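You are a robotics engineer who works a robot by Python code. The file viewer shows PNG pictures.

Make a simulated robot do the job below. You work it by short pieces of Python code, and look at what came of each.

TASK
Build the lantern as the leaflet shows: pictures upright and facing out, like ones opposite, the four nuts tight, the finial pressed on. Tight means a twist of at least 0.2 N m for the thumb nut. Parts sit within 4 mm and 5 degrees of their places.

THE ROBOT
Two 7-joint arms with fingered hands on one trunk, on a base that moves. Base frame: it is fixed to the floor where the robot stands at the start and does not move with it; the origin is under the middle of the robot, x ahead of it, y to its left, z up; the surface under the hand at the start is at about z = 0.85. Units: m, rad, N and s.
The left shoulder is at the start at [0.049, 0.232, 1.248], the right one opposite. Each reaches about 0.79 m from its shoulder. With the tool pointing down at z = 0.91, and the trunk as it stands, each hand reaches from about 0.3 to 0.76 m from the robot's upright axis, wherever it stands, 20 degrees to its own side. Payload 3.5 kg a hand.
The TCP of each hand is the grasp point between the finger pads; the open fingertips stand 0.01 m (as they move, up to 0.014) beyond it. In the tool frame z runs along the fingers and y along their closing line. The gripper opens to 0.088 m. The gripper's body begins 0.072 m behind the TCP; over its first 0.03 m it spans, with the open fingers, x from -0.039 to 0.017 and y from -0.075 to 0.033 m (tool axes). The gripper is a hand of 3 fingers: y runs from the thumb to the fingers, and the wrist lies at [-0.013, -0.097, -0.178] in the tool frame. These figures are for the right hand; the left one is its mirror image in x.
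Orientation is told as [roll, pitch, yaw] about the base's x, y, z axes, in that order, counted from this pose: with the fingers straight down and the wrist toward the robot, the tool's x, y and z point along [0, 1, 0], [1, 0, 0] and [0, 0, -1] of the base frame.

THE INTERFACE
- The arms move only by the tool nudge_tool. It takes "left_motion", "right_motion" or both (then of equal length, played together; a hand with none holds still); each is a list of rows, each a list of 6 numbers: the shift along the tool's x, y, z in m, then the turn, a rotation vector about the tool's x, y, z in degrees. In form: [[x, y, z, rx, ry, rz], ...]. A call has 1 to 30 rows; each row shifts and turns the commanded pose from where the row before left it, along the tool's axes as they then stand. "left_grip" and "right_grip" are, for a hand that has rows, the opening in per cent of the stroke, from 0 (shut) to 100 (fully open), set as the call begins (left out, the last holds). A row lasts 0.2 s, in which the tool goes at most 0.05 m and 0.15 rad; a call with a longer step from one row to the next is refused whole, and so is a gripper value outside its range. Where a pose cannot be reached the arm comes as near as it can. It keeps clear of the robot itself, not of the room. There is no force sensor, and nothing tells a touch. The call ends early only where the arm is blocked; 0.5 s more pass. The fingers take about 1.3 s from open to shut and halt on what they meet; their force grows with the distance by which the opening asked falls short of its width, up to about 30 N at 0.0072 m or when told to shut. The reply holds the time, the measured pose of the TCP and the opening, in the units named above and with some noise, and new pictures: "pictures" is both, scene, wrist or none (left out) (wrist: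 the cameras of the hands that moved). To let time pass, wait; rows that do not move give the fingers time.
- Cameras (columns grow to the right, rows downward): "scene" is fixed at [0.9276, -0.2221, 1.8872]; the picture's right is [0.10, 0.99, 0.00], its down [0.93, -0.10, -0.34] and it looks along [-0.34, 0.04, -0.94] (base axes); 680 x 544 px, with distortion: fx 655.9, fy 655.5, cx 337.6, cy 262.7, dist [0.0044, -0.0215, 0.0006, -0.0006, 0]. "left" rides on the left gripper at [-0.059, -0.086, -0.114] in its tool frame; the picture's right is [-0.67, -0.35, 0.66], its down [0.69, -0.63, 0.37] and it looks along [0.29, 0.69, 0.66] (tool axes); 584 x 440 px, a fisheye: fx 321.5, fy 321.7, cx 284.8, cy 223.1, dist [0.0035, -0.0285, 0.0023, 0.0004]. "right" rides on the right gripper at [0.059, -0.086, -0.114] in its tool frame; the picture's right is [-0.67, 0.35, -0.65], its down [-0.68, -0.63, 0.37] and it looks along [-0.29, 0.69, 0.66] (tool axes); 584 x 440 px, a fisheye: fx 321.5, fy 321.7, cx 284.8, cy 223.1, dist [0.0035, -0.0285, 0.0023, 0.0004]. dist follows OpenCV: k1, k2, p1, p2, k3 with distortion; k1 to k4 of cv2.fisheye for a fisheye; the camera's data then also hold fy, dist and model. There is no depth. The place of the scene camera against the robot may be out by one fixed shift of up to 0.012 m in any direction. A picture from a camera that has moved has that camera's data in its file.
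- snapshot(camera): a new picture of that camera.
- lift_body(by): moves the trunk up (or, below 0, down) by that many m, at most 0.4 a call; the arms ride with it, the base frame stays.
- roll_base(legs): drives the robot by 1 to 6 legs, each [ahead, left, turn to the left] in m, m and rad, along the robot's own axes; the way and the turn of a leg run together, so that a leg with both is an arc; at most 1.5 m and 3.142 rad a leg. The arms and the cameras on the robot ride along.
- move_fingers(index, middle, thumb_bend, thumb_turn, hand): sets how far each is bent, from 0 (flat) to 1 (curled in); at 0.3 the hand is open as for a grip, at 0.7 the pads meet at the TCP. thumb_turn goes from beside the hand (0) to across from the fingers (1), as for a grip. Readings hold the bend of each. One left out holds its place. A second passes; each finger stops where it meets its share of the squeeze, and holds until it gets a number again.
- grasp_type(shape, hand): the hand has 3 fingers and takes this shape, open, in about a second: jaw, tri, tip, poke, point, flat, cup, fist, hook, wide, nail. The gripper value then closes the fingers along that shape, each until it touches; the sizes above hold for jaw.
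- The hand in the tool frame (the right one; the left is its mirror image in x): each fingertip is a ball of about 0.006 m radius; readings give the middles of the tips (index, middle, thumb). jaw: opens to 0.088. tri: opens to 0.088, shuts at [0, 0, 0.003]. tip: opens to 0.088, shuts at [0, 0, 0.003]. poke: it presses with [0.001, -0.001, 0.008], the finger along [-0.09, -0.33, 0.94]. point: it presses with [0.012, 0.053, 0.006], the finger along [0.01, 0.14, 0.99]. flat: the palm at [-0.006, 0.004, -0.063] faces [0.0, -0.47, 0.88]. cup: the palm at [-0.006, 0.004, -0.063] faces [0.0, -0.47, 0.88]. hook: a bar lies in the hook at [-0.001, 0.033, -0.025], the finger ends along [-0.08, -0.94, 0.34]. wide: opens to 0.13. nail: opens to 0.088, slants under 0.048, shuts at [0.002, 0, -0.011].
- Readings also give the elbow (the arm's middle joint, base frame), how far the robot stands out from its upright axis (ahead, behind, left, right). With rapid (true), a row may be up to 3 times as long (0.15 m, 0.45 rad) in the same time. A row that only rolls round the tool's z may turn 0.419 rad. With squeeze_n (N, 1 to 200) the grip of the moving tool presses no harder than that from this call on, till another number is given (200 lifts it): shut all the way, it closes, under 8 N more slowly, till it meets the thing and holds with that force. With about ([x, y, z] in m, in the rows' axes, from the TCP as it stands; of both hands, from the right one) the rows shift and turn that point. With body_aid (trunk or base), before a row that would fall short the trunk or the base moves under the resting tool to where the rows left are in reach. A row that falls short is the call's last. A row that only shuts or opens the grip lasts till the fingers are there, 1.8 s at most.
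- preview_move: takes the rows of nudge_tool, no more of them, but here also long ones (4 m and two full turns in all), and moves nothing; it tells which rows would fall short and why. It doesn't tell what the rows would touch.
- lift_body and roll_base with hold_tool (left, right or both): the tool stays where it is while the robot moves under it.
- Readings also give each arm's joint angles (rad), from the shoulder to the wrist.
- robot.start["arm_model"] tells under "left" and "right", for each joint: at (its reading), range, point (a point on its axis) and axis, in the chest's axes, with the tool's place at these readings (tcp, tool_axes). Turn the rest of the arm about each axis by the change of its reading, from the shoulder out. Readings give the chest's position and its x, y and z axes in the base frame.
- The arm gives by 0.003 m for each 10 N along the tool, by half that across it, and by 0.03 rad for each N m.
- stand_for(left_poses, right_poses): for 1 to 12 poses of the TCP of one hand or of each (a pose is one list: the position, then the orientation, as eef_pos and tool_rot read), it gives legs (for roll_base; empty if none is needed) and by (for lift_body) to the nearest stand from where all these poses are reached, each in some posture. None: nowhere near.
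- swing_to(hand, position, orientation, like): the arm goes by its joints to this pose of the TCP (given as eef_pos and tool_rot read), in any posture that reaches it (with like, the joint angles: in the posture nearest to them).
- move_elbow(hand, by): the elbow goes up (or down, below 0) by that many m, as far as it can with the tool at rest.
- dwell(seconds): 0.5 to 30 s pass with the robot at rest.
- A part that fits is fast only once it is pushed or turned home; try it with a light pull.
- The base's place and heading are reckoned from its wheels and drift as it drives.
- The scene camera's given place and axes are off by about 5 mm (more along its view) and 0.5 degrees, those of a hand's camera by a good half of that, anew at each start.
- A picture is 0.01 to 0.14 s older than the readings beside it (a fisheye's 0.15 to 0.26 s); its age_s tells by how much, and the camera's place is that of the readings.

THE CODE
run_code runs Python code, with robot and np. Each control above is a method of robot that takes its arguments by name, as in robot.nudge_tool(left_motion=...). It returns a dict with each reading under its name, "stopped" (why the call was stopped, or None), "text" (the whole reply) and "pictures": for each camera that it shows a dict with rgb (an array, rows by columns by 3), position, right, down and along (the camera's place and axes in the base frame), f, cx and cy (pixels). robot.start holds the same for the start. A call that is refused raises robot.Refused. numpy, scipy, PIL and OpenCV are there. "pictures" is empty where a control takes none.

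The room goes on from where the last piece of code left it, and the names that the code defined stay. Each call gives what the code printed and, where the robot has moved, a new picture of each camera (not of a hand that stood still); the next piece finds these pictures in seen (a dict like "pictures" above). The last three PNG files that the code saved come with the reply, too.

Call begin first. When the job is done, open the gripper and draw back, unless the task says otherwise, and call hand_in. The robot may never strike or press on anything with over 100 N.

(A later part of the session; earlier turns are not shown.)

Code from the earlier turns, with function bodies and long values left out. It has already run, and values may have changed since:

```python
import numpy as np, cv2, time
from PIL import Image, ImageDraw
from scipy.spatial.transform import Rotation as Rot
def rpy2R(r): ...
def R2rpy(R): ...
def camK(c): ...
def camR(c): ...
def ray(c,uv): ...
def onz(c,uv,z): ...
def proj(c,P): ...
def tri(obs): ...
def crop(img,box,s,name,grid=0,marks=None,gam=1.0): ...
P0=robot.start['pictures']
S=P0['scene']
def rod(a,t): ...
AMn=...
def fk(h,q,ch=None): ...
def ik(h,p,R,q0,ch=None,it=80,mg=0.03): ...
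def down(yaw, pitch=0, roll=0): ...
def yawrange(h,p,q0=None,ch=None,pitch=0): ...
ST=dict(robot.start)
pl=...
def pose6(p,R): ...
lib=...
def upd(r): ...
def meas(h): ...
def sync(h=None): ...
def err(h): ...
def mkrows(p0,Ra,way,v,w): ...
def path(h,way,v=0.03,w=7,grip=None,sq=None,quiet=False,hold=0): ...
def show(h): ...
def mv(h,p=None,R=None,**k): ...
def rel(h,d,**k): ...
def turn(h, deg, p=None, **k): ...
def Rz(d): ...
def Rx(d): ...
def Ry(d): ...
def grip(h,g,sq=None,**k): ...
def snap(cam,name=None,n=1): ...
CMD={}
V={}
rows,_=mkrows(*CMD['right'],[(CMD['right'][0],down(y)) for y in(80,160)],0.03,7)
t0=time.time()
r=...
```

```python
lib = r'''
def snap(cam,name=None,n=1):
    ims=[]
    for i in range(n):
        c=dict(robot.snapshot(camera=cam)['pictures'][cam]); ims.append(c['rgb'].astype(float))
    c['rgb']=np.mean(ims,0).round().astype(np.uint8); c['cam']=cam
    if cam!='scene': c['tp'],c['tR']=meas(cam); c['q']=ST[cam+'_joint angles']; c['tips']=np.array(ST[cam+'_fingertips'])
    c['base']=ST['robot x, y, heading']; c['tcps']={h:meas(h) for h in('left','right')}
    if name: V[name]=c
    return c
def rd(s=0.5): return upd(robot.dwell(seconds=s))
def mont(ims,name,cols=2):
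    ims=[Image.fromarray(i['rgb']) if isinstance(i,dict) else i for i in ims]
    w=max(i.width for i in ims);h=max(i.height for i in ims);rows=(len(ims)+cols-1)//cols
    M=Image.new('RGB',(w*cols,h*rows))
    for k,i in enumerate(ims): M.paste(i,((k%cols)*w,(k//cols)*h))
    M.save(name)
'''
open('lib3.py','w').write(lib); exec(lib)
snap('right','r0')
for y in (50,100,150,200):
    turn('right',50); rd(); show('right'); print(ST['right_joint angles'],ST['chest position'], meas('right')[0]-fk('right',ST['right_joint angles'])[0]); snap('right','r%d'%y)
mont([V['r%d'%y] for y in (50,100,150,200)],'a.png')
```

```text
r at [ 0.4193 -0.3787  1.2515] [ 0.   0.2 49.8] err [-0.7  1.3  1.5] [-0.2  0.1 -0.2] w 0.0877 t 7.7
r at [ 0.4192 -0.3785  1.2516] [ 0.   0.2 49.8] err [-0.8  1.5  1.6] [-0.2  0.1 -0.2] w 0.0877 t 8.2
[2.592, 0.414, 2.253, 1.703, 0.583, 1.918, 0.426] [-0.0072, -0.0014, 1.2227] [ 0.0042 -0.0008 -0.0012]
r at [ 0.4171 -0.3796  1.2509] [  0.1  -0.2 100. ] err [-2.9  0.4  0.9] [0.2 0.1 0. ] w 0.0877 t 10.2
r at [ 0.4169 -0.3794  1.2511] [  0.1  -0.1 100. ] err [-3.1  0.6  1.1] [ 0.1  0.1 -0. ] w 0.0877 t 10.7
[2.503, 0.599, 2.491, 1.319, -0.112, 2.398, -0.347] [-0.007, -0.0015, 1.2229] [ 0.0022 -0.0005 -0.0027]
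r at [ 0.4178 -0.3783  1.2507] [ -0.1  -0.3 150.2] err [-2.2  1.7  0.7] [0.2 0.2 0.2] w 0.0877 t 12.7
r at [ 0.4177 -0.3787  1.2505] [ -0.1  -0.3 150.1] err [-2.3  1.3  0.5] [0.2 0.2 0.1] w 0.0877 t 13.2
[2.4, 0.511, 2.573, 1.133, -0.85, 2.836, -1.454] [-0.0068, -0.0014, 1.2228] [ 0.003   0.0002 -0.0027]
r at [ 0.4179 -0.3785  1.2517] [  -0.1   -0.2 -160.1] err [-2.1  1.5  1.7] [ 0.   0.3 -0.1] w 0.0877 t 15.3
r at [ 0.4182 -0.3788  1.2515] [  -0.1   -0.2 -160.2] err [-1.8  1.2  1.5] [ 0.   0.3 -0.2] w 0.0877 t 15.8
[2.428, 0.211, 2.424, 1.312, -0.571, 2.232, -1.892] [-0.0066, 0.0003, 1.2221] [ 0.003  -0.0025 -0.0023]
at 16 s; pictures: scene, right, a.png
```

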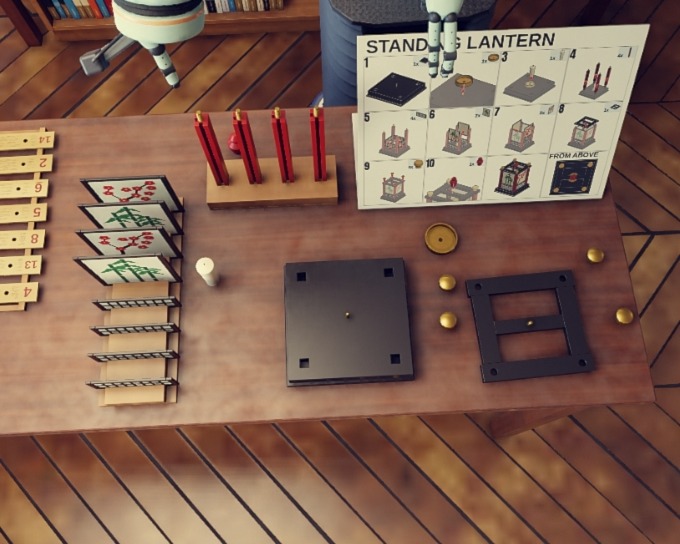

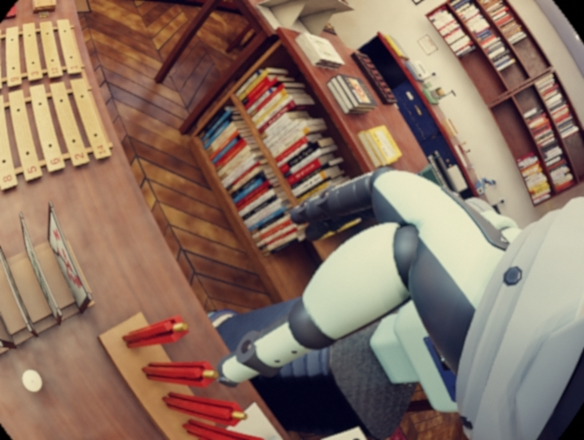

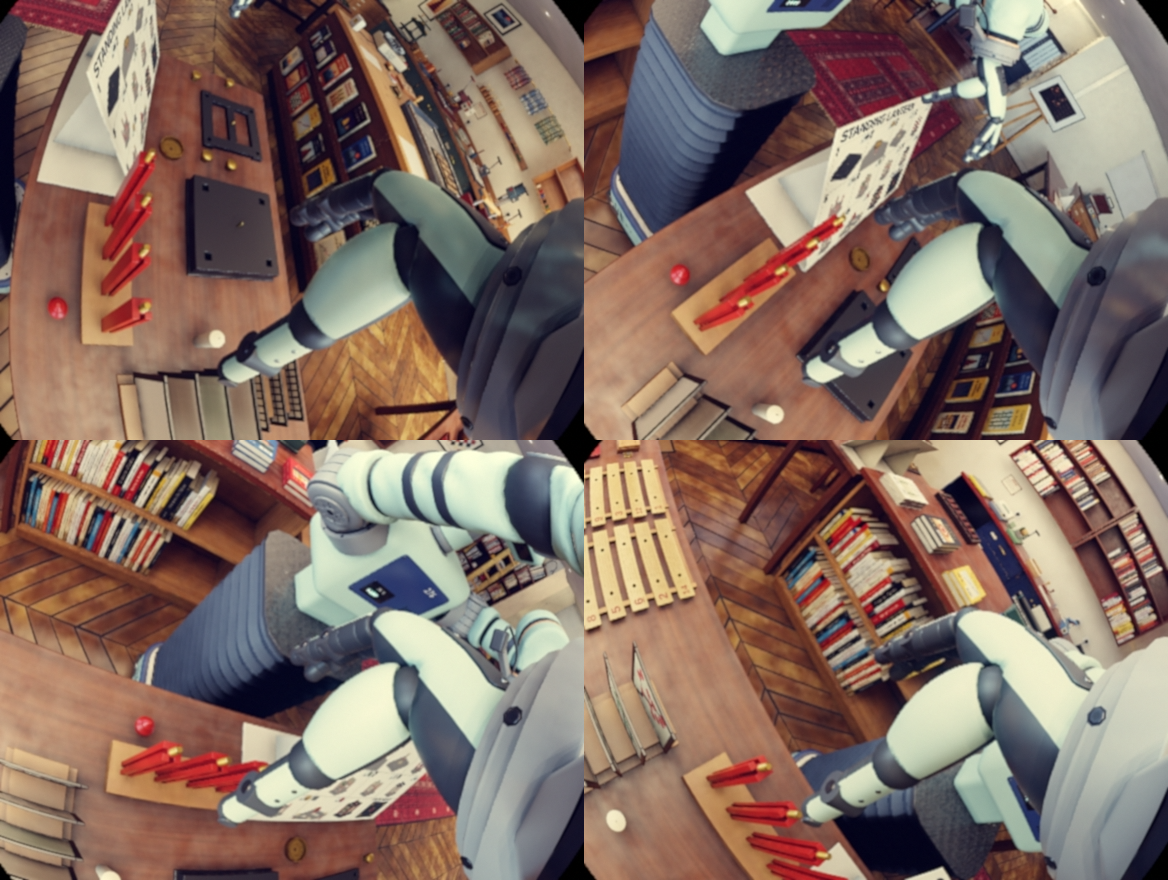

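```python
mont([crop(V['r100'],(0,0,300,260),2.2,None,grid=20,gam=0.6),crop(V['r150'],(110,70,410,330),2.2,None,grid=20,gam=0.6)],'a.png')
for z in (0.98,1.0,1.02,1.04,1.06):
    print(z,onz(S,(362,23),z),onz(S,(420,22),z),onz(S,(480,16),z),onz(V['r100'],(165,113),z),onz(V['r100'],(140,105),z),onz(V['r100'],(200,100),z))
print(onz(V['r100'],(5,270),.85),onz(V['r100'],(160,185),.85),onz(V['r150'],(0,192),.85),onz(V['r150'],(240,272),.85))
```

```text
0.98 [ 0.1722 -0.1019  0.98  ] [ 0.1802 -0.0036  0.98  ] [0.1782 0.1002 0.98  ] [ 0.1914 -0.1144  0.98  ] [ 0.1602 -0.1486  0.98  ] [ 0.1908 -0.0233  0.98  ]
1.0 [ 0.1888 -0.1046  1.    ] [ 0.1967 -0.0084  1.    ] [0.1947 0.0931 1.    ] [ 0.201  -0.1331  1.    ] [ 0.1714 -0.1654  1.    ] [ 0.2004 -0.0466  1.    ]
1.02 [ 0.2055 -0.1072  1.02  ] [ 0.2132 -0.0132  1.02  ] [0.2112 0.086  1.02  ] [ 0.2105 -0.1517  1.02  ] [ 0.1826 -0.1823  1.02  ] [ 0.21 -0.07  1.02]
1.04 [ 0.2221 -0.1099  1.04  ] [ 0.2296 -0.018   1.04  ] [0.2277 0.0789 1.04  ] [ 0.2201 -0.1703  1.04  ] [ 0.1937 -0.1992  1.04  ] [ 0.2196 -0.0934  1.04  ]
1.06 [ 0.2388 -0.1125  1.06  ] [ 0.2461 -0.0229  1.06  ] [0.2443 0.0718 1.06  ] [ 0.2297 -0.189   1.06  ] [ 0.2049 -0.216   1.06  ] [ 0.2292 -0.1167  1.06  ]
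[ 0.2371 -0.4506  0.85  ] [ 0.2687 -0.1178  0.85  ] [ 0.2372 -0.6138  0.85  ] [ 0.2516 -0.1322  0.85  ]
at 16 s; pictures: a.png
```

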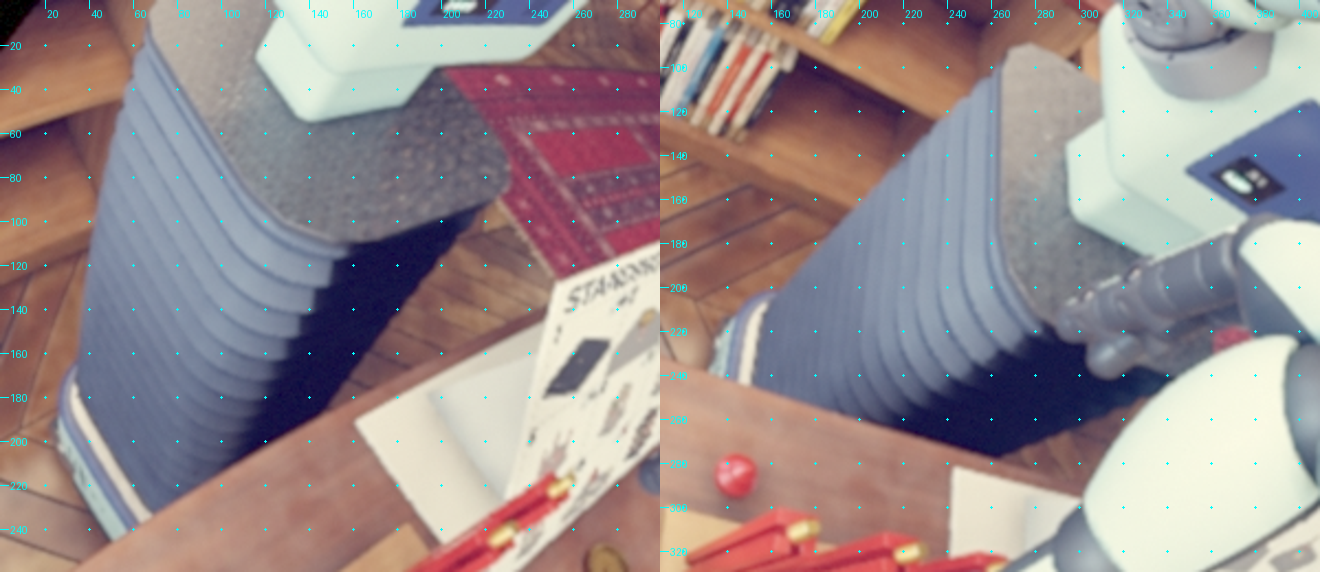

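```python
print(onz(P0['left'],(352,150),0),onz(P0['right'],(211,123),0))
CH0=(np.array([-0.0065,0,1.2225]),np.array([[0.9976,0,-0.0686],[0,1,0],[0.0686,0,0.9976]]).T)
def chest(x,y,hd,lift): return (Rz(hd)@CH0[0]+[x,y,lift],Rz(hd)@CH0[1])
def standx(y,hd,mg=0.02):
    pts=np.array([[.19,.10],[.13,.165],[.19,-.10],[.13,-.165],[-.19,.1],[-.19,-.1],[-.13,.165],[-.13,-.165]])@Rz(hd)[:2,:2].T
    return min(0.255+0.053*(y+p[1])-p[0] for p in pts)-mg
Q0={'right':np.array([2.2,0.5,2.0,1.6,0.6,1.6,0.5]),'left':np.array(robot.start['left_joint angles'])}
def yr(h,p,ch,y0=40):
    q,e=ik(h,np.array(p),down(y0),Q0[h],ch,100)
    if e>1e-3: return None
    out=[]
    for s in(-1,1):
        qq=q.copy();y=y0
        while abs(y)<280:
            qq,e=ik(h,np.array(p),down(y+10*s),qq,ch,30)
            if e>1e-3:break
            y+=10*s
        out.append(y)
    return tuple(out)
pl={'post1':(.40,-.365,1.07),'post4':(.41,-.2,1.07),'h++':(.735,-.115,1.07),'h++u':(.735,-.115,1.13),'s+ylo':(.665,-.11,.94),'s+yhi':(.665,-.11,1.25),'s+xlo':(.73,-.185,.94),'s+xhi':(.73,-.185,1.25),'lat4':(.725,-.515,.91),'lat1':(.6,-.51,.91),'pan4':(.43,-.5,1.0)}
print(list(pl))
for y,hd in [(0,0),(-.1,0),(-.1,20),(-.1,45),(-.2,45),(-.1,70),(-.2,70),(-.2,90),(-.3,90)]:
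    x=standx(y,hd)
    for lift in(0,-.08):
        ch=chest(x,y,hd,lift); print((round(x,3),y,hd,lift),[yr('right',p,ch,20) for p in pl.values()])
```

```text
[ 1.7317 -0.1441  0.    ] [ 1.809 -0.149  0.   ]
['post1', 'post4', 'h++', 'h++u', 's+ylo', 's+yhi', 's+xlo', 's+xhi', 'lat4', 'lat1', 'pan4']
(np.float64(0.04), 0, 0, 0) [(-70, 270), None, (-10, 40), (-20, 40), (10, 80), (-50, 70), (-20, 40), (-20, 30), None, (-60, 40), (-130, 270)]
(np.float64(0.04), 0, 0, -0.08) [(-70, 280), (20, 190), (-20, 40), (-10, 30), (0, 90), (-30, 50), (-20, 50), None, None, (-60, 50), (-140, 280)]
(np.float64(0.034), -0.1, 0, 0) [(20, 200), None, (10, 20), None, None, (-20, 60), (0, 30), None, None, (-50, 70), (-80, 270)]
(np.float64(0.034), -0.1, 0, -0.08) [(10, 220), None, None, None, None, (0, 30), (-10, 40), None, None, (-60, 80), (-80, 270)]
(np.float64(0.015), -0.1, 20, 0) [None, None, (-10, 70), (-20, 70), (-10, 110), (-60, 100), (-20, 70), (-40, 60), (-40, 30), (-60, 100), (-140, 260)]
(np.float64(0.015), -0.1, 20, -0.08) [None, None, (-20, 70), (-20, 60), (-10, 110), (-50, 80), (-20, 80), (-30, 40), (-50, 30), (-70, 110), (-150, 280)]
(np.float64(0.02), -0.1, 45, 0) [None, None, (-70, 130), (-70, 120), (-30, 280), (-90, 140), (-30, 120), (-90, 110), (-60, 40), (-40, 90), (-160, 280)]
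(np.float64(0.02), -0.1, 45, -0.08) [None, None, (-80, 120), (-80, 110), (-70, 280), (-90, 120), (-70, 130), (-80, 90), (-60, 50), (-120, 120), (-170, 280)]
(np.float64(0.014), -0.2, 45, 0) [None, None, (-20, 110), (-50, 110), (-10, 160), (-70, 130), (-20, 120), (-70, 100), (-50, 70), (-70, 280), (10, 260)]
(np.float64(0.014), -0.2, 45, -0.08) [None, None, (-50, 110), (-60, 100), (-50, 170), (-70, 120), (-30, 120), (-70, 80), (-60, 80), (-90, 280), (20, 250)]
(np.float64(0.034), -0.1, 70, 0) [(0, 220), None, (-90, 280), (-100, 280), (-50, 280), (-110, 280), (-50, 280), (-110, 130), (-50, 20), (-120, 60), (-110, 280)]
(np.float64(0.034), -0.1, 70, -0.08) [(-10, 230), None, (-100, 280), (-100, 150), (-100, 280), (-110, 140), (-100, 280), (-110, 100), (-60, 30), (-120, 80), (-180, 250)]
(np.float64(0.028), -0.2, 70, 0) [None, None, (-80, 280), (-80, 160), (-30, 280), (-100, 180), (-40, 280), (-100, 140), (-50, 60), (-130, 280), (-30, 260)]
(np.float64(0.028), -0.2, 70, -0.08) [None, None, (-80, 150), (-90, 140), (-80, 280), (-90, 140), (-80, 280), (-90, 110), (-70, 70), (-130, 280), (-20, 250)]
(np.float64(0.053), -0.2, 90, 0) [(10, 210), None, (-90, 280), (-100, 280), (-70, 280), (-110, 280), (-110, 280), (-110, 120), (-70, 20), (-90, 40), (-120, 230)]
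(np.float64(0.053), -0.2, 90, -0.08) [(0, 220), None, (-100, 280), (-100, 170), (-100, 280), (-110, 130), (-100, 280), (-110, 90), (-70, 30), (-90, 80), (-120, 230)]
(np.float64(0.047), -0.3, 90, 0) [None, None, (-80, 280), (-80, 280), (-30, 280), (-90, 280), (-50, 280), (-100, 140), (-100, 70), (-110, 280), (-10, 240)]
(np.float64(0.047), -0.3, 90, -0.08) [None, None, (-80, 180), (-90, 160), (-80, 280), (-90, 150), (-80, 280), (-90, 120), (-90, 90), (-100, 280), (-10, 240)]
at 16 s; pictures: none, as the robot has not moved
```

```python
mir=np.array([1,1,-1,1,-1,-1,-1])
print(AMn['left']['ax'],AMn['right']['ax'])
def yr2(h,p,ch,y0):
    rng=np.random.default_rng(0)
    seeds=[Q0[h],np.array(robot.start[h+'_joint angles'])]
    best=None
    for s0 in seeds:
        q,e=ik(h,np.array(p),down(y0),s0,ch,100)
        if e>1e-3: continue
        out=[]
        for s in(-1,1):
            qq=q.copy();y=0
            while abs(y)<260:
                qq,e=ik(h,np.array(p),down(y0+y+10*s),qq,ch,30)
                if e>1e-3:break
                y+=10*s
            out.append(y+y0-180)
        if best is None or out[1]-out[0]>best[1]-best[0]: best=tuple(out)
    return best
Q0['left']=np.array([2.2,0.5,-2.0,1.6,-0.6,-1.6,-0.5])
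print(fk('left',Q0['left'])[0],fk('right',Q0['right'])[0])
pl={'post1':(.40,-.365,1.07),'post4':(.41,-.2,1.07),'h++':(.735,-.115,1.07),'h--':(.585,-.25,1.07),'s+ylo':(.665,-.11,.94),'s+yhi':(.665,-.11,1.25),'s+xlo':(.73,-.185,.94),'s+xhi':(.73,-.185,1.25),'lat4':(.725,-.515,.91),'lat1':(.6,-.51,.91),'pan4':(.43,-.5,1.0),'dish':(.53,0,.87),'frame':(.69,.115,.87),'nut':(.69,.27,.87)}
print(list(pl))
for x,y,hd in [(1.05,-.2,180),(1.05,-.3,180),(1.12,-.2,180),(1.12,-.1,180)]:
    for lift in(0,-.1):
        ch=chest(x,y,hd,lift); print((round(x,3),y,hd,lift))
        print(' L',[yr2('left',p,ch,160) for p in pl.values()])
        print(' R',[yr2('right',p,ch,200) for p in pl.values()])
```

```text
[[ 0.0006 -0.9555 -0.295 ]
 [-0.5058 -0.2547  0.8242]
 [-0.8191 -0.1577 -0.5515]
 [ 0.5562  0.0169 -0.8309]
 [ 0.1088  0.9897  0.093 ]
 [-0.8016  0.5968 -0.0352]
 [-0.6563  0.001   0.7545]] [[-0.0007 -0.9552  0.2961]
 [ 0.8925 -0.1341 -0.4306]
 [ 0.4476  0.3809  0.8091]
 [ 0.776   0.2841 -0.5631]
 [ 0.0601 -0.922  -0.3824]
 [ 0.8514 -0.5189  0.0769]
 [ 0.6553 -0.0008 -0.7554]]
[ 0.4242 -0.1394  1.4231] [ 0.3324 -0.5621  1.174 ]
['post1', 'post4', 'h++', 'h--', 's+ylo', 's+yhi', 's+xlo', 's+xhi', 'lat4', 'lat1', 'pan4', 'dish', 'frame', 'nut']
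(1.05, -0.2, 180, 0)
 L [(-70, 70), (-70, 40), (-170, 50), (-230, 240), (-280, 60), (-130, 50), (-280, 0), (-130, 50), (-280, 50), (-280, 60), (-80, 100), (-60, -10), None, None]
 R [None, (20, 70), None, None, None, None, None, None, None, None, None, (20, 150), (0, 210), (-90, 260)]
(1.05, -0.2, 180, -0.1)
 L [(-70, 70), (-60, 40), (-70, 240), (-50, 240), (-260, 240), (-120, 30), (-180, 60), (-110, 30), (-280, -10), (-30, 240), (-80, 100), (-80, 10), None, None]
 R [None, (0, 60), None, None, None, None, None, None, None, None, None, (20, 250), (-10, 220), (-130, 260)]
(1.05, -0.3, 180, 0)
 L [(-70, 50), (-40, 0), (-210, 80), (-180, 120), (-150, 40), (-140, 40), (-280, 50), (-140, 40), (-280, -20), (-280, 50), (-90, 100), None, None, None]
 R [(10, 50), (-10, 80), None, None, None, (20, 130), None, None, None, None, None, (-50, 130), (-80, 260), (-90, 260)]
(1.05, -0.3, 180, -0.1)
 L [(-60, 50), (-30, -10), (-160, 40), (-140, 60), (-160, 60), (-110, 30), (-180, 50), (-130, 20), None, (-40, 240), (-90, 100), None, None, None]
 R [(10, 40), (-30, 70), None, None, None, (10, 100), None, None, None, None, None, (-50, 280), (-80, 260), (-120, 260)]
(1.12, -0.2, 180, 0)
 L [(-30, 30), None, (-70, 240), (-140, 80), (-150, 70), (-140, 50), (-280, 10), (-120, 50), (-280, 60), (-180, 210), (-30, 60), None, None, None]
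 R [None, None, None, None, None, None, None, None, None, None, None, (-20, 90), (-10, 240), (-80, 270)]
(1.12, -0.2, 180, -0.1)
 L [None, None, (-150, 50), (-130, 80), (-160, 100), (-110, 40), (-170, 70), (-110, 40), (-30, 240), (-20, 240), (-40, 60), None, None, None]
 R [None, None, None, None, None, (10, 100), None, None, None, None, None, (-10, 100), (-20, 240), (-110, 270)]
(1.12, -0.1, 180, 0)
 L [(-20, 40), (-30, 20), (-240, 240), (-30, 240), (-280, 80), (-120, 60), (-280, 20), (-40, 240), (-270, 80), (-100, 160), None, (-60, 10), (-110, 10), None]
 R [None, None, None, None, None, None, None, None, None, None, None, None, None, (-70, 280)]
(1.12, -0.1, 180, -0.1)
 L [None, (-20, 10), (-60, 240), (-110, 90), (-240, 240), (-100, 50), (-210, 240), (-90, 50), (-110, 80), (-120, 120), None, (-70, 30), (-120, 20), None]
 R [None, None, None, None, None, None, None, None, None, None, None, None, None, (-70, 280)]
at 16 s; pictures: none, as the robot has not moved
```

```python
def yrs(h,p,ch,y0,q0=None):
    q,e=ik(h,np.array(p),down(y0),Q0[h] if q0 is None else q0,ch,100)
    if e>1e-3: return None
    out=[]
    for s in(-1,1):
        qq=q.copy();y=y0
        while -200<y<300:
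            qq,e=ik(h,np.array(p),down(y+10*s),qq,ch,30)
            if e>1e-3:break
            y+=10*s
        out.append(y)
    return tuple(out)
pl={'post1':(.40,-.365,1.07),'post4':(.41,-.2,1.07),'post4u':(.41,-.2,1.14),'h++':(.735,-.115,1.08),'h+-':(.725,-.255,1.08),'h--':(.585,-.25,1.08),'h-+':(.59,-.105,1.08),'ctr':(.66,-.18,.90),'candle':(.56,-.39,.91),'dish':(.53,0,.865),'frame':(.69,.115,.865),'nutf':(.69,.27,.865)}
print(list(pl))
for y,hd in [(0,30),(0,45),(.05,45),(.1,45),(0,60),(.05,60),(.1,60),(0,75),(.05,75),(0,90)]:
    x=standx(y,hd)
    for lift in(0,-.07):
        ch=chest(x,y,hd,lift); print((float(round(x,3)),y,hd,lift),[yrs('right',p,ch,60 if 'post' not in n else 100) or yrs('right',p,ch,20) for n,p in pl.items()])
```

```text
['post1', 'post4', 'post4u', 'h++', 'h+-', 'h--', 'h-+', 'ctr', 'candle', 'dish', 'frame', 'nutf']
(0.021, 0, 30, 0) [(10, 260), (70, 260), (70, 270), (-50, 100), (-80, 90), (-120, 300), (-40, 300), (-40, 150), (-80, 270), (50, 250), (0, 90), None]
(0.021, 0, 30, -0.07) [(0, 270), (70, 270), (50, 290), (-70, 100), (-90, 90), (-120, 300), (-40, 300), (-50, 300), (-70, 300), (50, 250), (0, 100), None]
(0.025, 0, 45, 0) [(-10, 250), (80, 230), (70, 230), (-80, 130), (-100, 110), (-130, 300), (-110, 300), (-50, 290), (-50, 300), (20, 280), (-10, 120), (20, 80)]
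(0.025, 0, 45, -0.07) [(-10, 250), (70, 230), (50, 250), (-90, 120), (-110, 100), (-140, 300), (-120, 300), (-90, 300), (-140, 300), (10, 280), (-10, 140), (20, 90)]
(0.028, 0.05, 45, 0) [(-40, 270), (50, 230), (50, 230), (-90, 130), (-100, 100), (-140, 300), (-120, 300), (-60, 290), (-60, 130), (0, 290), (-10, 130), (10, 100)]
(0.028, 0.05, 45, -0.07) [(-180, 300), (50, 230), (30, 250), (-100, 120), (-110, 90), (-140, 300), (-120, 300), (-90, 290), (-150, 300), (-10, 300), (-20, 150), (10, 110)]
(0.03, 0.1, 45, 0) [(-180, 300), (30, 230), (20, 240), (-100, 120), (-100, 80), (-140, 300), (-130, 300), (-60, 280), (-70, 80), (-50, 290), (-20, 150), (0, 110)]
(0.03, 0.1, 45, -0.07) [(-180, 300), (20, 240), (0, 260), (-100, 110), (-110, 70), (-140, 300), (-130, 300), (-60, 300), (-150, 100), (20, 290), (-20, 300), (0, 120)]
(0.029, 0, 60, 0) [(-40, 260), (60, 210), (60, 210), (-100, 300), (-110, 110), (-140, 300), (-110, 300), (-10, 140), (-140, 290), (-40, 300), (-20, 160), (10, 120)]
(0.029, 0, 60, -0.07) [(-60, 260), (60, 210), (30, 230), (-100, 140), (-120, 110), (-150, 300), (-130, 300), (-80, 170), (-140, 300), (40, 300), (-20, 300), (0, 130)]
(0.031, 0.05, 60, 0) [(-130, 300), (30, 220), (30, 220), (-100, 150), (-110, 90), (-140, 300), (-130, 300), (-20, 150), (-140, 90), (-50, 300), (-30, 300), (0, 130)]
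(0.031, 0.05, 60, -0.07) [(80, 260), (30, 220), (0, 240), (-110, 130), (-120, 90), (-150, 300), (-140, 300), (-100, 300), (-130, 300), (20, 290), (-30, 300), (0, 140)]
(0.034, 0.1, 60, 0) [(-180, 250), (0, 230), (0, 230), (-110, 110), (-110, 70), (-150, 300), (-140, 300), (-30, 150), (-140, 50), (-10, 180), (-30, 300), (-10, 150)]
(0.034, 0.1, 60, -0.07) [(-180, 250), (0, 230), (-30, 250), (-110, 120), (-120, 70), (-150, 300), (-140, 300), (-130, 300), (-110, 60), (20, 280), (-30, 300), (-10, 170)]
(0.046, 0, 75, 0) [(-170, 230), (30, 200), (20, 210), (-110, 300), (-120, 110), (-150, 300), (10, 300), (-40, 300), (-100, 80), (-10, 250), (-30, 300), (0, 150)]
(0.046, 0, 75, -0.07) [(-170, 240), (20, 210), (0, 230), (-120, 300), (-120, 80), (-160, 290), (0, 300), (-130, 300), (-140, 260), (50, 290), (-30, 300), (-10, 170)]
(0.049, 0.05, 75, 0) [(-120, 230), (10, 220), (60, 220), (-110, 300), (-120, 80), (-150, 300), (-10, 300), (-60, 300), (-90, 30), (-20, 300), (-40, 300), (-10, 190)]
(0.049, 0.05, 75, -0.07) [(-130, 230), (60, 220), (80, 240), (-120, 300), (-120, 80), (-160, 80), (-150, 300), (-120, 300), (-90, 50), (40, 280), (-40, 300), (-10, 300)]
(0.063, 0, 90, 0) [None, (-10, 220), (-20, 230), (-120, 300), (-120, 80), (-150, 270), (-10, 300), (-60, 290), None, (-20, 300), (20, 200), (-10, 300)]
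(0.063, 0, 90, -0.07) [None, (-20, 230), (-50, 250), (-120, 90), (-130, 70), (-160, 270), (-150, 300), (-100, 300), None, (40, 270), (-50, 300), (-10, 300)]
at 16 s; pictures: none, as the robot has not moved
```

```python
for z in (0.97,0.99,1.01):
    print(z)
    print(onz(V['r100'],[(68,12),(85,45),(105,75),(122,95),(140,106),(160,110),(200,99),(225,88)],z)[:,:2].T)
    print(onz(V['r150'],[(265,105),(265,150),(266,190),(273,210),(287,221)],z)[:,:2].T)
    print(onz(S,[(329,1),(335,9),(350,20),(362,23),(420,22),(475,17),(490,8)],z)[:,:2].T)
print('skirt', onz(V['r100'],[(26,195),(50,238),(33,168)],0.2))
mont([crop(V['r50'],(0,0,200,320),2.5,None,grid=20,gam=0.7),crop(S,(290,0,520,130),3,None,grid=20,gam=0.6)],'a.png')
```

```text
0.97
[[-0.1282 -0.0147  0.071   0.1235  0.1565  0.1776  0.184   0.1773]
 [-0.16   -0.1667 -0.1656 -0.1594 -0.1414 -0.1103 -0.0098  0.077 ]]
[[-0.1086  0.0309  0.1285  0.1662  0.1783]
 [-0.1611 -0.1605 -0.1582 -0.142  -0.1081]]
[[ 0.1111  0.1294  0.1554  0.1639  0.172   0.1711  0.1547]
 [-0.1523 -0.1437 -0.1204 -0.1006 -0.0012  0.0948  0.1241]]
0.99
[[-0.1027  0.005   0.0864  0.1362  0.1676  0.1876  0.1937  0.1873]
 [-0.1759 -0.1822 -0.1812 -0.1753 -0.1582 -0.1287 -0.0332  0.0491]]
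[[-0.0797  0.0527  0.1454  0.1812  0.1927]
 [-0.1768 -0.1763 -0.1741 -0.1588 -0.1265]]
[[ 0.1289  0.1468  0.1723  0.1805  0.1884  0.1876  0.1716]
 [-0.1538 -0.1454 -0.1226 -0.1032 -0.006   0.0879  0.1165]]
1.01
[[-0.0772  0.0248  0.1018  0.149   0.1786  0.1976  0.2034  0.1974]
 [-0.1917 -0.1977 -0.1967 -0.1912 -0.175  -0.1471 -0.0567  0.0213]]
[[-0.0508  0.0746  0.1623  0.1962  0.2071]
 [-0.1926 -0.1921 -0.19   -0.1755 -0.145 ]]
[[ 0.1467  0.1642  0.1891  0.1972  0.2049  0.2041  0.1884]
 [-0.1553 -0.1471 -0.1248 -0.1059 -0.0108  0.081   0.109 ]]
skirt [[-0.1253 -0.2007  0.2   ]
 [ 0.0684 -0.2062  0.2   ]
 [-0.2104 -0.1207  0.2   ]]
at 16 s; pictures: a.png
```

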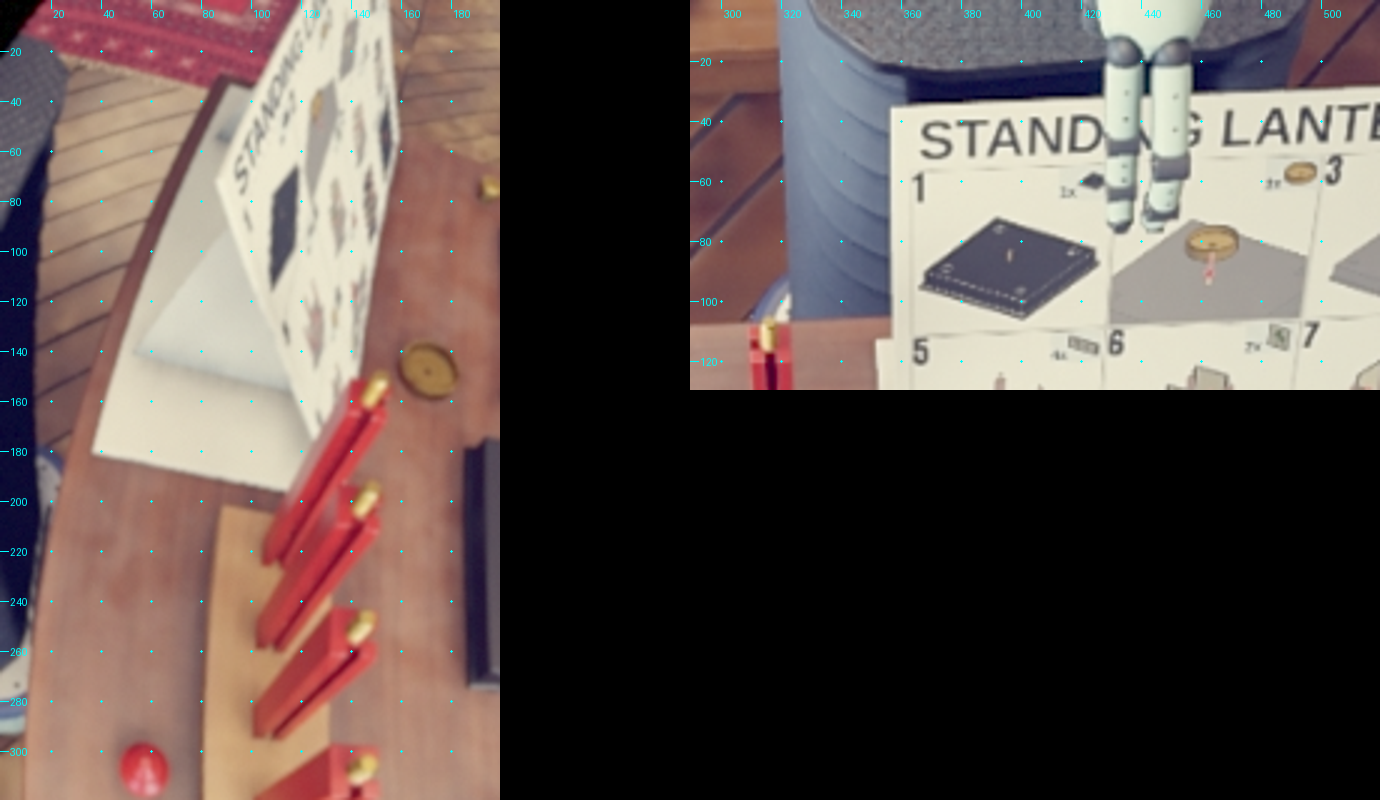

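```python
snap('scene','s0',4); snap('left','l0',2)
turn('right',-200,p=[0.42,-0.36,1.26])
r=upd(robot.roll_base(legs=[[0.01,0.05,0],[0,0,float(np.radians(50))]])); print(r['text']); sync()
```

```text
STOP None | err [-2.7 -2.8 -3.1] [ 0.2  0.  46.3] at [0.4173, -0.3628, 1.2569] [ 0.2 -0.1 46.3]
t: 20.8
left_eef_pos: [0.4033, -0.0502, 1.2086]
left_tool_rot: [-0.001, 0.002, 0.0]
left_grip_width: 0.0876
left_shape: jaw
left_bend: [0.3, 0.3, 0.3, 0.97]
left_fingertips: [[-0.0052, 0.0494, 0.0015], [0.0088, 0.0496, 0.0029], [0.0003, -0.0498, 0.0008]]
left_joint angles: [2.105, 0.62, -1.326, 1.87
Traceback (most recent call last):
  File "code13", line 3, in <module>
    turn('right',-200,p=[0.42,-0.36,1.26])
    ~~~~^^^^^^^^^^^^^^^^^^^^^^^^^^^^^^^^^^
RuntimeError: stopped
at 21 s; pictures: scene, right
```

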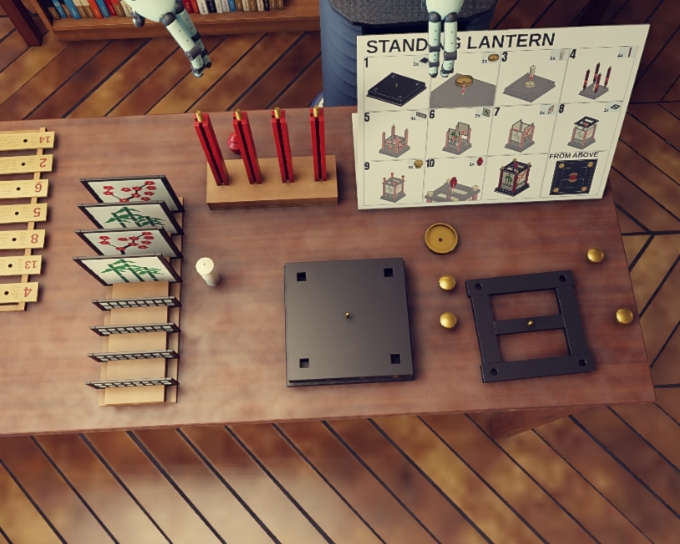

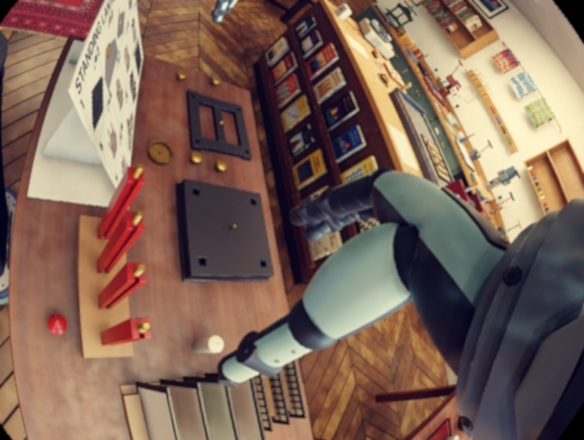

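```python
src=open('lib2.py').read().replace("print(r['text'][:300]);","print(extra(r), ST[h+'_joint angles']);").replace("def upd(r):","def extra(r): return [l for l in r['text'].split('\\n') if l.split(':')[0] not in r]\ndef upd(r):\n    global LAST; LAST=r")
open('lib2.py','w').write(src); exec(src); exec(open('lib3.py').read())
print({k:v for k,v in ST.items() if 'left' not in k and k not in('pictures','arm_model','text')})
rows,_=mkrows(*CMD['right'],[(CMD['right'][0],down(0))],0.03,7)
print(robot.preview_move(right_motion=rows)['text'])
```

```text
{'stopped': None, 't': 20.8, 'right_eef_pos': [0.4173, -0.3628, 1.2569], 'right_tool_rot': [0.003, -0.001, 0.808], 'right_grip_width': 0.0877, 'right_shape': 'jaw', 'right_bend': [0.3, 0.3, 0.3, 0.97], 'right_fingertips': [[0.0044, 0.0487, 0.0017], [-0.0086, 0.05, 0.0024], [0.0007, -0.0502, 0.001]], 'right_joint angles': [2.314, 0.178, 1.895, 1.759, 0.497, 2.538, 0.014], 'right_elbow': [0.2882, -0.1632, 1.4223], 'robot x, y, heading': [0.0003, -0.0015, 0.001], 'stands out': [0.474, 0.23, 0.314, 0.503], 'chest position': [-0.0073, -0.0008, 1.2225], 'chest axes': [[0.9975, 0.0, -0.0703], [0.0, 1.0, 0.0005], [0.0703, -0.0005, 0.9975]], "right joints allow a turn about the tool's z of": [0.0, -2.793], 'right hand out of reach, approached as far as the arm can': 'row 24 (row 24: the arm would meet the other arm; short by 0.001 m and 0.122 rad)'}
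right hand would fall short: row 1, 2, 3, 4, 5, 6, 7 (row 1: the arm would meet the robot's body; short by 0.0 m and 0.122 rad; another posture of the arm reaches the last pose; with body_aid the robot looks for a place from which the rows are in reach)
right fingertips at the last pose, as now bent (base frame): [[0.467, -0.358, 1.256], [0.468, -0.372, 1.255], [0.368, -0.364, 1.257]]
at 21 s; pictures: scene
```

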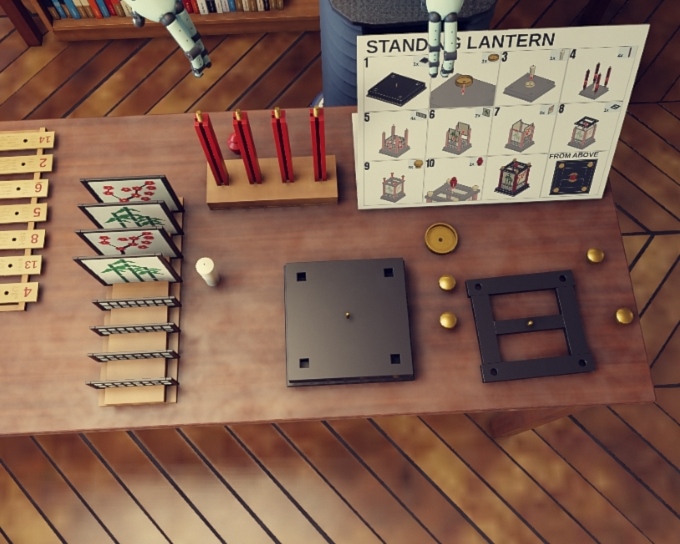

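```python
def upd(r):
    global LAST; LAST=r
    for k in list(ST):
        if 'out of reach' in k or 'allow' in k: del ST[k]
    for k,v in r.items():
        if k not in('pictures','text'): ST[k]=v
    return r
BASEK=set(robot.start)
def extra(r): return {k:v for k,v in r.items() if k not in BASEK}
mv('left',[0.44,0.08,1.24],down(-20)); rd(); snap('left','l1',2)
mv('left',[0.42,0.25,1.24],down(-45)); rd(); snap('left','l2',2)
mv('right',[0.44,-0.36,1.25],down(10)); print(ST['right_joint angles'],ST['right_elbow'])
r=upd(robot.roll_base(legs=[[0.01,0.05,0],[0,0,float(np.radians(50))]])); print(r['text']); sync()
```

```text
l at [0.4404 0.0819 1.2399] [  0.    0.  -19.8] err [ 0.4  1.9 -0.1] [-0.   0.   0.2] w 0.0876 t 22.9
l at [0.4206 0.2491 1.2419] [  0.1  -0.2 -44.9] err [ 0.6 -0.9  1.9] [-0.1 -0.2  0.1] w 0.0876 t 25.1
r at [ 0.4398 -0.3609  1.2515] [-0.5  0.1 10.5] err [-0.2 -0.9  1.5] [-0.5  0.   0.5] w 0.0877 t 28.3
[1.984, -0.042, 1.494, 1.929, 0.817, 2.604, 0.564] [0.3216, -0.1283, 1.3212]
t: 31.9
left_eef_pos: [0.0849, 0.5354, 1.2409]
left_tool_rot: [0.002, -0.003, 0.097]
left_grip_width: 0.0876
left_shape: jaw
left_bend: [0.3, 0.3, 0.3, 0.97]
left_fingertips: [[-0.0052, 0.0494, 0.0015], [0.0088, 0.0496, 0.0029], [0.0003, -0.0498, 0.0008]]
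left_joint angles: [1.278, 1.546, -0.604, 1.977, 2.381, -1.58, 0.543]
left_elbow: [-0.2744, 0.5057, 1.2989]
right_eef_pos: [0.5675, 0.1629, 1.2533]
right_tool_rot: [-0.003, 0.001, 1.059]
right_grip_width: 0.0877
right_shape: jaw
right_bend: [0.3, 0.3, 0.3, 0.97]
right_fingertips: [[0.0044, 0.0487, 0.0017], [-0.0086, 0.05, 0.0024], [0.0007, -0.0502, 0.001]]
right_joint angles: [1.983, -0.042, 1.491, 1.93, 0.817, 2.608, 0.571]
right_elbow: [0.3143, 0.2211, 1.3219]
trunk travel left (down, up): [-0.298, 0.157]
robot x, y, heading: [0.0101, 0.0509, 0.879]
stands out: [0.506, 0.242, 0.574, 0.449]
chest position: [0.0054, 0.0478, 1.2221]
chest axes: [[0.6353, 0.7691, -0.0694], [-0.771, 0.6368, -0.001], [0.0434, 0.0541, 0.9976]]
at 32 s; pictures: scene, right, left
```

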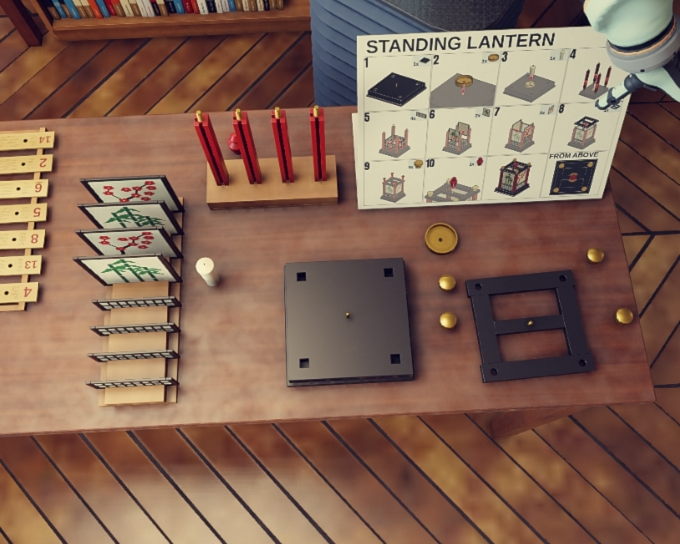

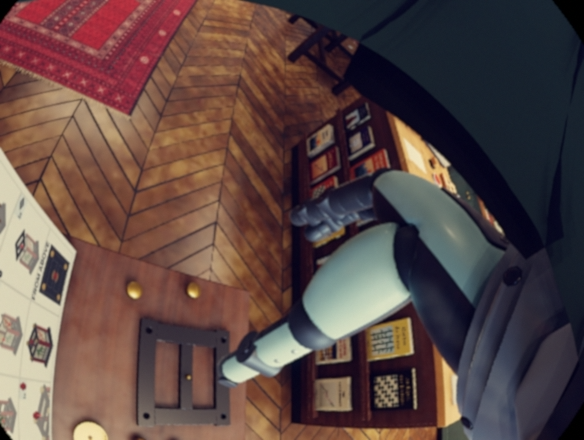

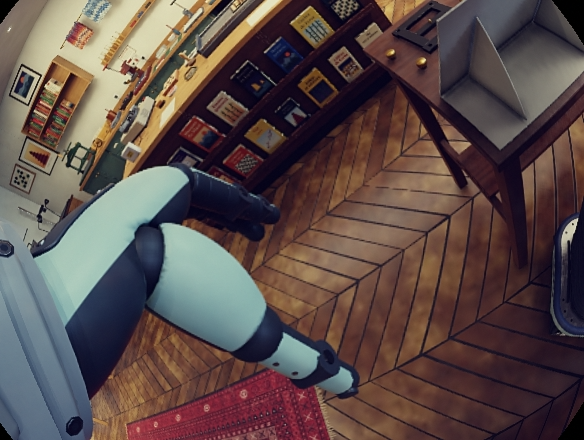

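```python
import itertools
ql=np.array([1.278,1.546,-0.604,1.977,2.381,-1.58,0.543]); ch=(np.zeros(3),np.eye(3))
Pl=fk('left',ql,ch)[0]*[1,-1,1]
print(sorted([(float(np.linalg.norm(fk('right',ql*np.array(s),ch)[0]-Pl)),s) for s in itertools.product([1,-1],repeat=7)])[:2])
lib = r'''
def sols(h,p,R,n=40,ch=None,seed=0):
    m=AMn[h]; rng=np.random.default_rng(seed); out=[]
    for i in range(n):
        q0=rng.uniform(m['rng'][:,0],m['rng'][:,1]); q,e=ik(h,np.array(p),R,q0,ch,60)
        if e<1e-3: out.append(q)
    return out
def margin(h,q): m=AMn[h]['rng']; return np.minimum(q-m[:,0],m[:,1]-q)
'''
open('lib4.py','w').write(lib); exec(lib)
for p,y in [((.66,-.18,1.1),0),((.66,-.18,1.1),90),((.66,-.18,1.1),177),((.41,-.2,1.08),177),((.53,0,.87),90)]:
    print(p,y)
    ss=sols('right',p,down(y),40); ss.sort(key=lambda q:(np.sign(q[5]),q[1]))
    for q in ss[::max(1,len(ss)//9)]: print('  ',q.round(2),fk('right',q)[2][3].round(2),margin('right',q).min().round(2))
```

```text
[(0.0014570058602998352, (1, 1, 1, 1, 1, 1, 1)), (0.03265652324964425, (1, 1, 1, 1, 1, 1, -1))]
(0.66, -0.18, 1.1) 0
   [ 0.89  0.59  1.45  1.99  0.79 -2.81  0.4 ] [ 0.48 -0.    1.08] 0.05
   [ 0.14  0.79  1.17  1.98  1.71 -2.83  1.33] [ 0.42 -0.2   1.03] 0.03
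   [-0.01  0.86  1.13  1.97  1.66 -2.59  1.27] [ 0.4  -0.23  1.04] 0.27
   [ 2.94  1.13  2.04  1.95 -1.49 -0.25 -1.8 ] [ 0.39 -0.12  1.49] 0.03
   [ 1.59  2.52 -1.78  1.99  1.63 -1.07  1.09] [ 0.32 -0.33  1.32] 0.05
   [ 1.72  2.54 -1.83  1.99  1.61 -1.15  1.1 ] [ 0.32 -0.34  1.3 ] 0.03
   [1.77 0.67 1.85 1.98 1.54 1.63 1.16] [0.48 0.08 1.31] 0.53
   [-1.07  1.26  1.19  1.94 -2.36  1.44 -2.78] [ 0.33 -0.36  1.24] 0.08
   [ 0.56  2.54 -1.31  1.98 -1.49  0.38 -2.41] [ 0.33 -0.25  1.44] 0.03
(0.66, -0.18, 1.1) 90
   [ 1.9   1.15  2.06  1.29 -0.94 -2.3  -1.75] [ 0.5  -0.05  1.35] 0.51
   [-0.09  1.16  1.07  1.29  2.74 -2.78  0.09] [ 0.43 -0.27  1.13] 0.08
   [ 2.34  1.32  2.17  1.27 -1.62 -1.82 -1.88] [ 0.47 -0.11  1.4 ] 0.4
   [-0.99  1.5   1.    1.25  2.83 -1.75 -0.8 ] [ 0.39 -0.32  1.26] 0.03
   [ 0.77  2.21 -1.48  1.31 -2.83 -1.48 -1.36] [ 0.4  -0.26  1.37] 0.04
   [ 2.11  2.33 -2.12  1.28  2.82 -1.76 -0.85] [ 0.39 -0.31  1.27] 0.04
   [ 1.64  1.06  1.95  1.3   0.38  2.83 -0.74] [ 0.52 -0.03  1.3 ] 0.03
   [ 1.64  1.06  1.95  1.3   0.38  2.83 -0.74] [ 0.52 -0.03  1.3 ] 0.03
   [ 1.64  1.06  1.95  1.3   0.38  2.83 -0.74] [ 0.52 -0.03  1.3 ] 0.03
   [ 2.03  1.2   2.1   1.28  0.51  2.13 -0.16] [ 0.5  -0.07  1.37] 0.47
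   [-0.35  1.27  1.    1.28 -2.21  2.3   1.15] [ 0.41 -0.3   1.16] 0.56
   [-1.1   1.53  1.03  1.24 -1.29  1.69  1.25] [ 0.39 -0.32  1.28] 0.05
   [ 1.88  2.28 -2.05  1.29 -1.22  1.67  1.17] [ 0.39 -0.3   1.29] 0.28
(0.66, -0.18, 1.1) 177
   [ 1.73  1.03  2.14  0.94 -1.37 -2.55 -2.76] [ 0.52 -0.02  1.31] 0.24
   [ 1.29  1.84 -1.62  0.95 -2.83 -2.78 -1.61] [ 0.47 -0.21  1.31] 0.04
   [-1.12  2.17  0.33  0.78 -2.61 -2.55 -2.  ] [ 0.47 -0.17  1.33] 0.03
   [ 1.59  0.97  1.97  0.95 -0.31  2.83 -2.01] [ 0.52 -0.01  1.28] 0.03
   [ 1.6   0.97  1.99  0.95 -0.3   2.79 -1.96] [ 0.52 -0.01  1.28] 0.07
   [ 1.65  0.99  2.04  0.95 -0.27  2.69 -1.84] [ 0.52 -0.01  1.29] 0.18
   [ 1.88  1.13  2.34  0.94 -0.39  2.36 -1.38] [ 0.51 -0.04  1.34] 0.22
   [ 1.85  1.81 -2.29  0.94 -1.93  2.63 -0.84] [ 0.47 -0.2   1.32] 0.23
   [ 1.46  1.83 -1.82  0.95 -2.08  2.74 -0.89] [ 0.47 -0.21  1.31] 0.12
   [ 1.21  1.84 -1.54  0.96 -2.15  2.8  -0.93] [ 0.47 -0.21  1.31] 0.06
   [-1.12  2.17  0.33  0.78 -1.52  2.55 -0.91] [ 0.47 -0.17  1.33] 0.03
(0.41, -0.2, 1.08) 177
   [ 1.08  0.5   1.63  2.21 -0.88 -2.83  2.51] [0.48 0.05 1.11] 0.03
   [ 1.1   0.5   1.63  2.21 -0.93 -2.78  2.47] [0.48 0.05 1.11] 0.09
   [ 1.14  0.5   1.65  2.21 -1.03 -2.66  2.4 ] [0.48 0.06 1.12] 0.2
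   [ 1.14  0.5   1.65  2.21 -1.03 -2.66  2.4 ] [0.48 0.06 1.12] 0.2
   [ 1.22  0.51  1.68  2.21 -1.18 -2.5   2.32] [0.48 0.07 1.14] 0.3
   [ 1.47  0.55  1.78  2.21 -1.51 -2.1   2.22] [0.49 0.09 1.22] 0.3
   [ 1.14  0.5   1.65  2.21 -0.12  2.65 -2.96] [0.48 0.06 1.12] 0.04
   [ 1.28  0.52  1.71  2.21  0.06  2.39 -2.67] [0.48 0.08 1.16] 0.3
   [ 1.36  0.53  1.74  2.21  0.13  2.26 -2.52] [0.49 0.08 1.18] 0.3
   [ 1.41  0.54  1.76  2.21  0.16  2.19 -2.45] [0.49 0.09 1.2 ] 0.3
   [ 2.    0.72  1.94  2.2   0.2   1.54 -1.68] [0.47 0.07 1.37] 0.31
   [ 2.08  0.75  1.96  2.2   0.16  1.48 -1.59] [0.46 0.06 1.39] 0.32
   [ 2.16  0.78  1.97  2.19  0.12  1.42 -1.48] [0.45 0.05 1.41] 0.32
   [ 2.27  0.83  1.99  2.19  0.05  1.35 -1.34] [0.44 0.03 1.43] 0.32
(0.53, 0, 0.87) 90
   [ 0.17  0.09  1.02  1.98  1.97 -2.83 -0.03] [ 0.28 -0.07  0.93] 0.03
   [ 1.54  0.43  2.51  1.96 -0.41 -2.04 -2.25] [0.46 0.13 1.2 ] 0.06
   [-0.42  1.73 -0.32  1.95  2.48 -0.31 -1.17] [ 0.44 -0.27  1.26] 0.38
   [ 1.18  1.85 -2.11  1.98 -2.83 -0.24 -2.15] [ 0.47 -0.22  1.29] 0.03
   [ 2.92  2.06  2.54  1.87  2.7  -0.29 -1.48] [ 0.45 -0.25  1.27] 0.03
   [ 1.22  0.1   2.15  1.98  1.17  2.82 -0.74] [0.39 0.15 1.09] 0.04
   [-0.32  0.69  0.46  1.95 -2.33  1.61  1.8 ] [ 0.31 -0.27  1.01] 0.53
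   [-0.44  1.72 -0.29  1.95 -0.86  0.32  1.83] [ 0.44 -0.27  1.25] 0.57
   [ 2.94  2.06  2.51  1.87 -0.56  0.29  1.49] [ 0.45 -0.25  1.27] 0.03
   [ 2.92  2.06  2.54  1.87 -0.58  0.29  1.51] [ 0.45 -0.25  1.27] 0.03
at 32 s; pictures: none, as the robot has not moved
```

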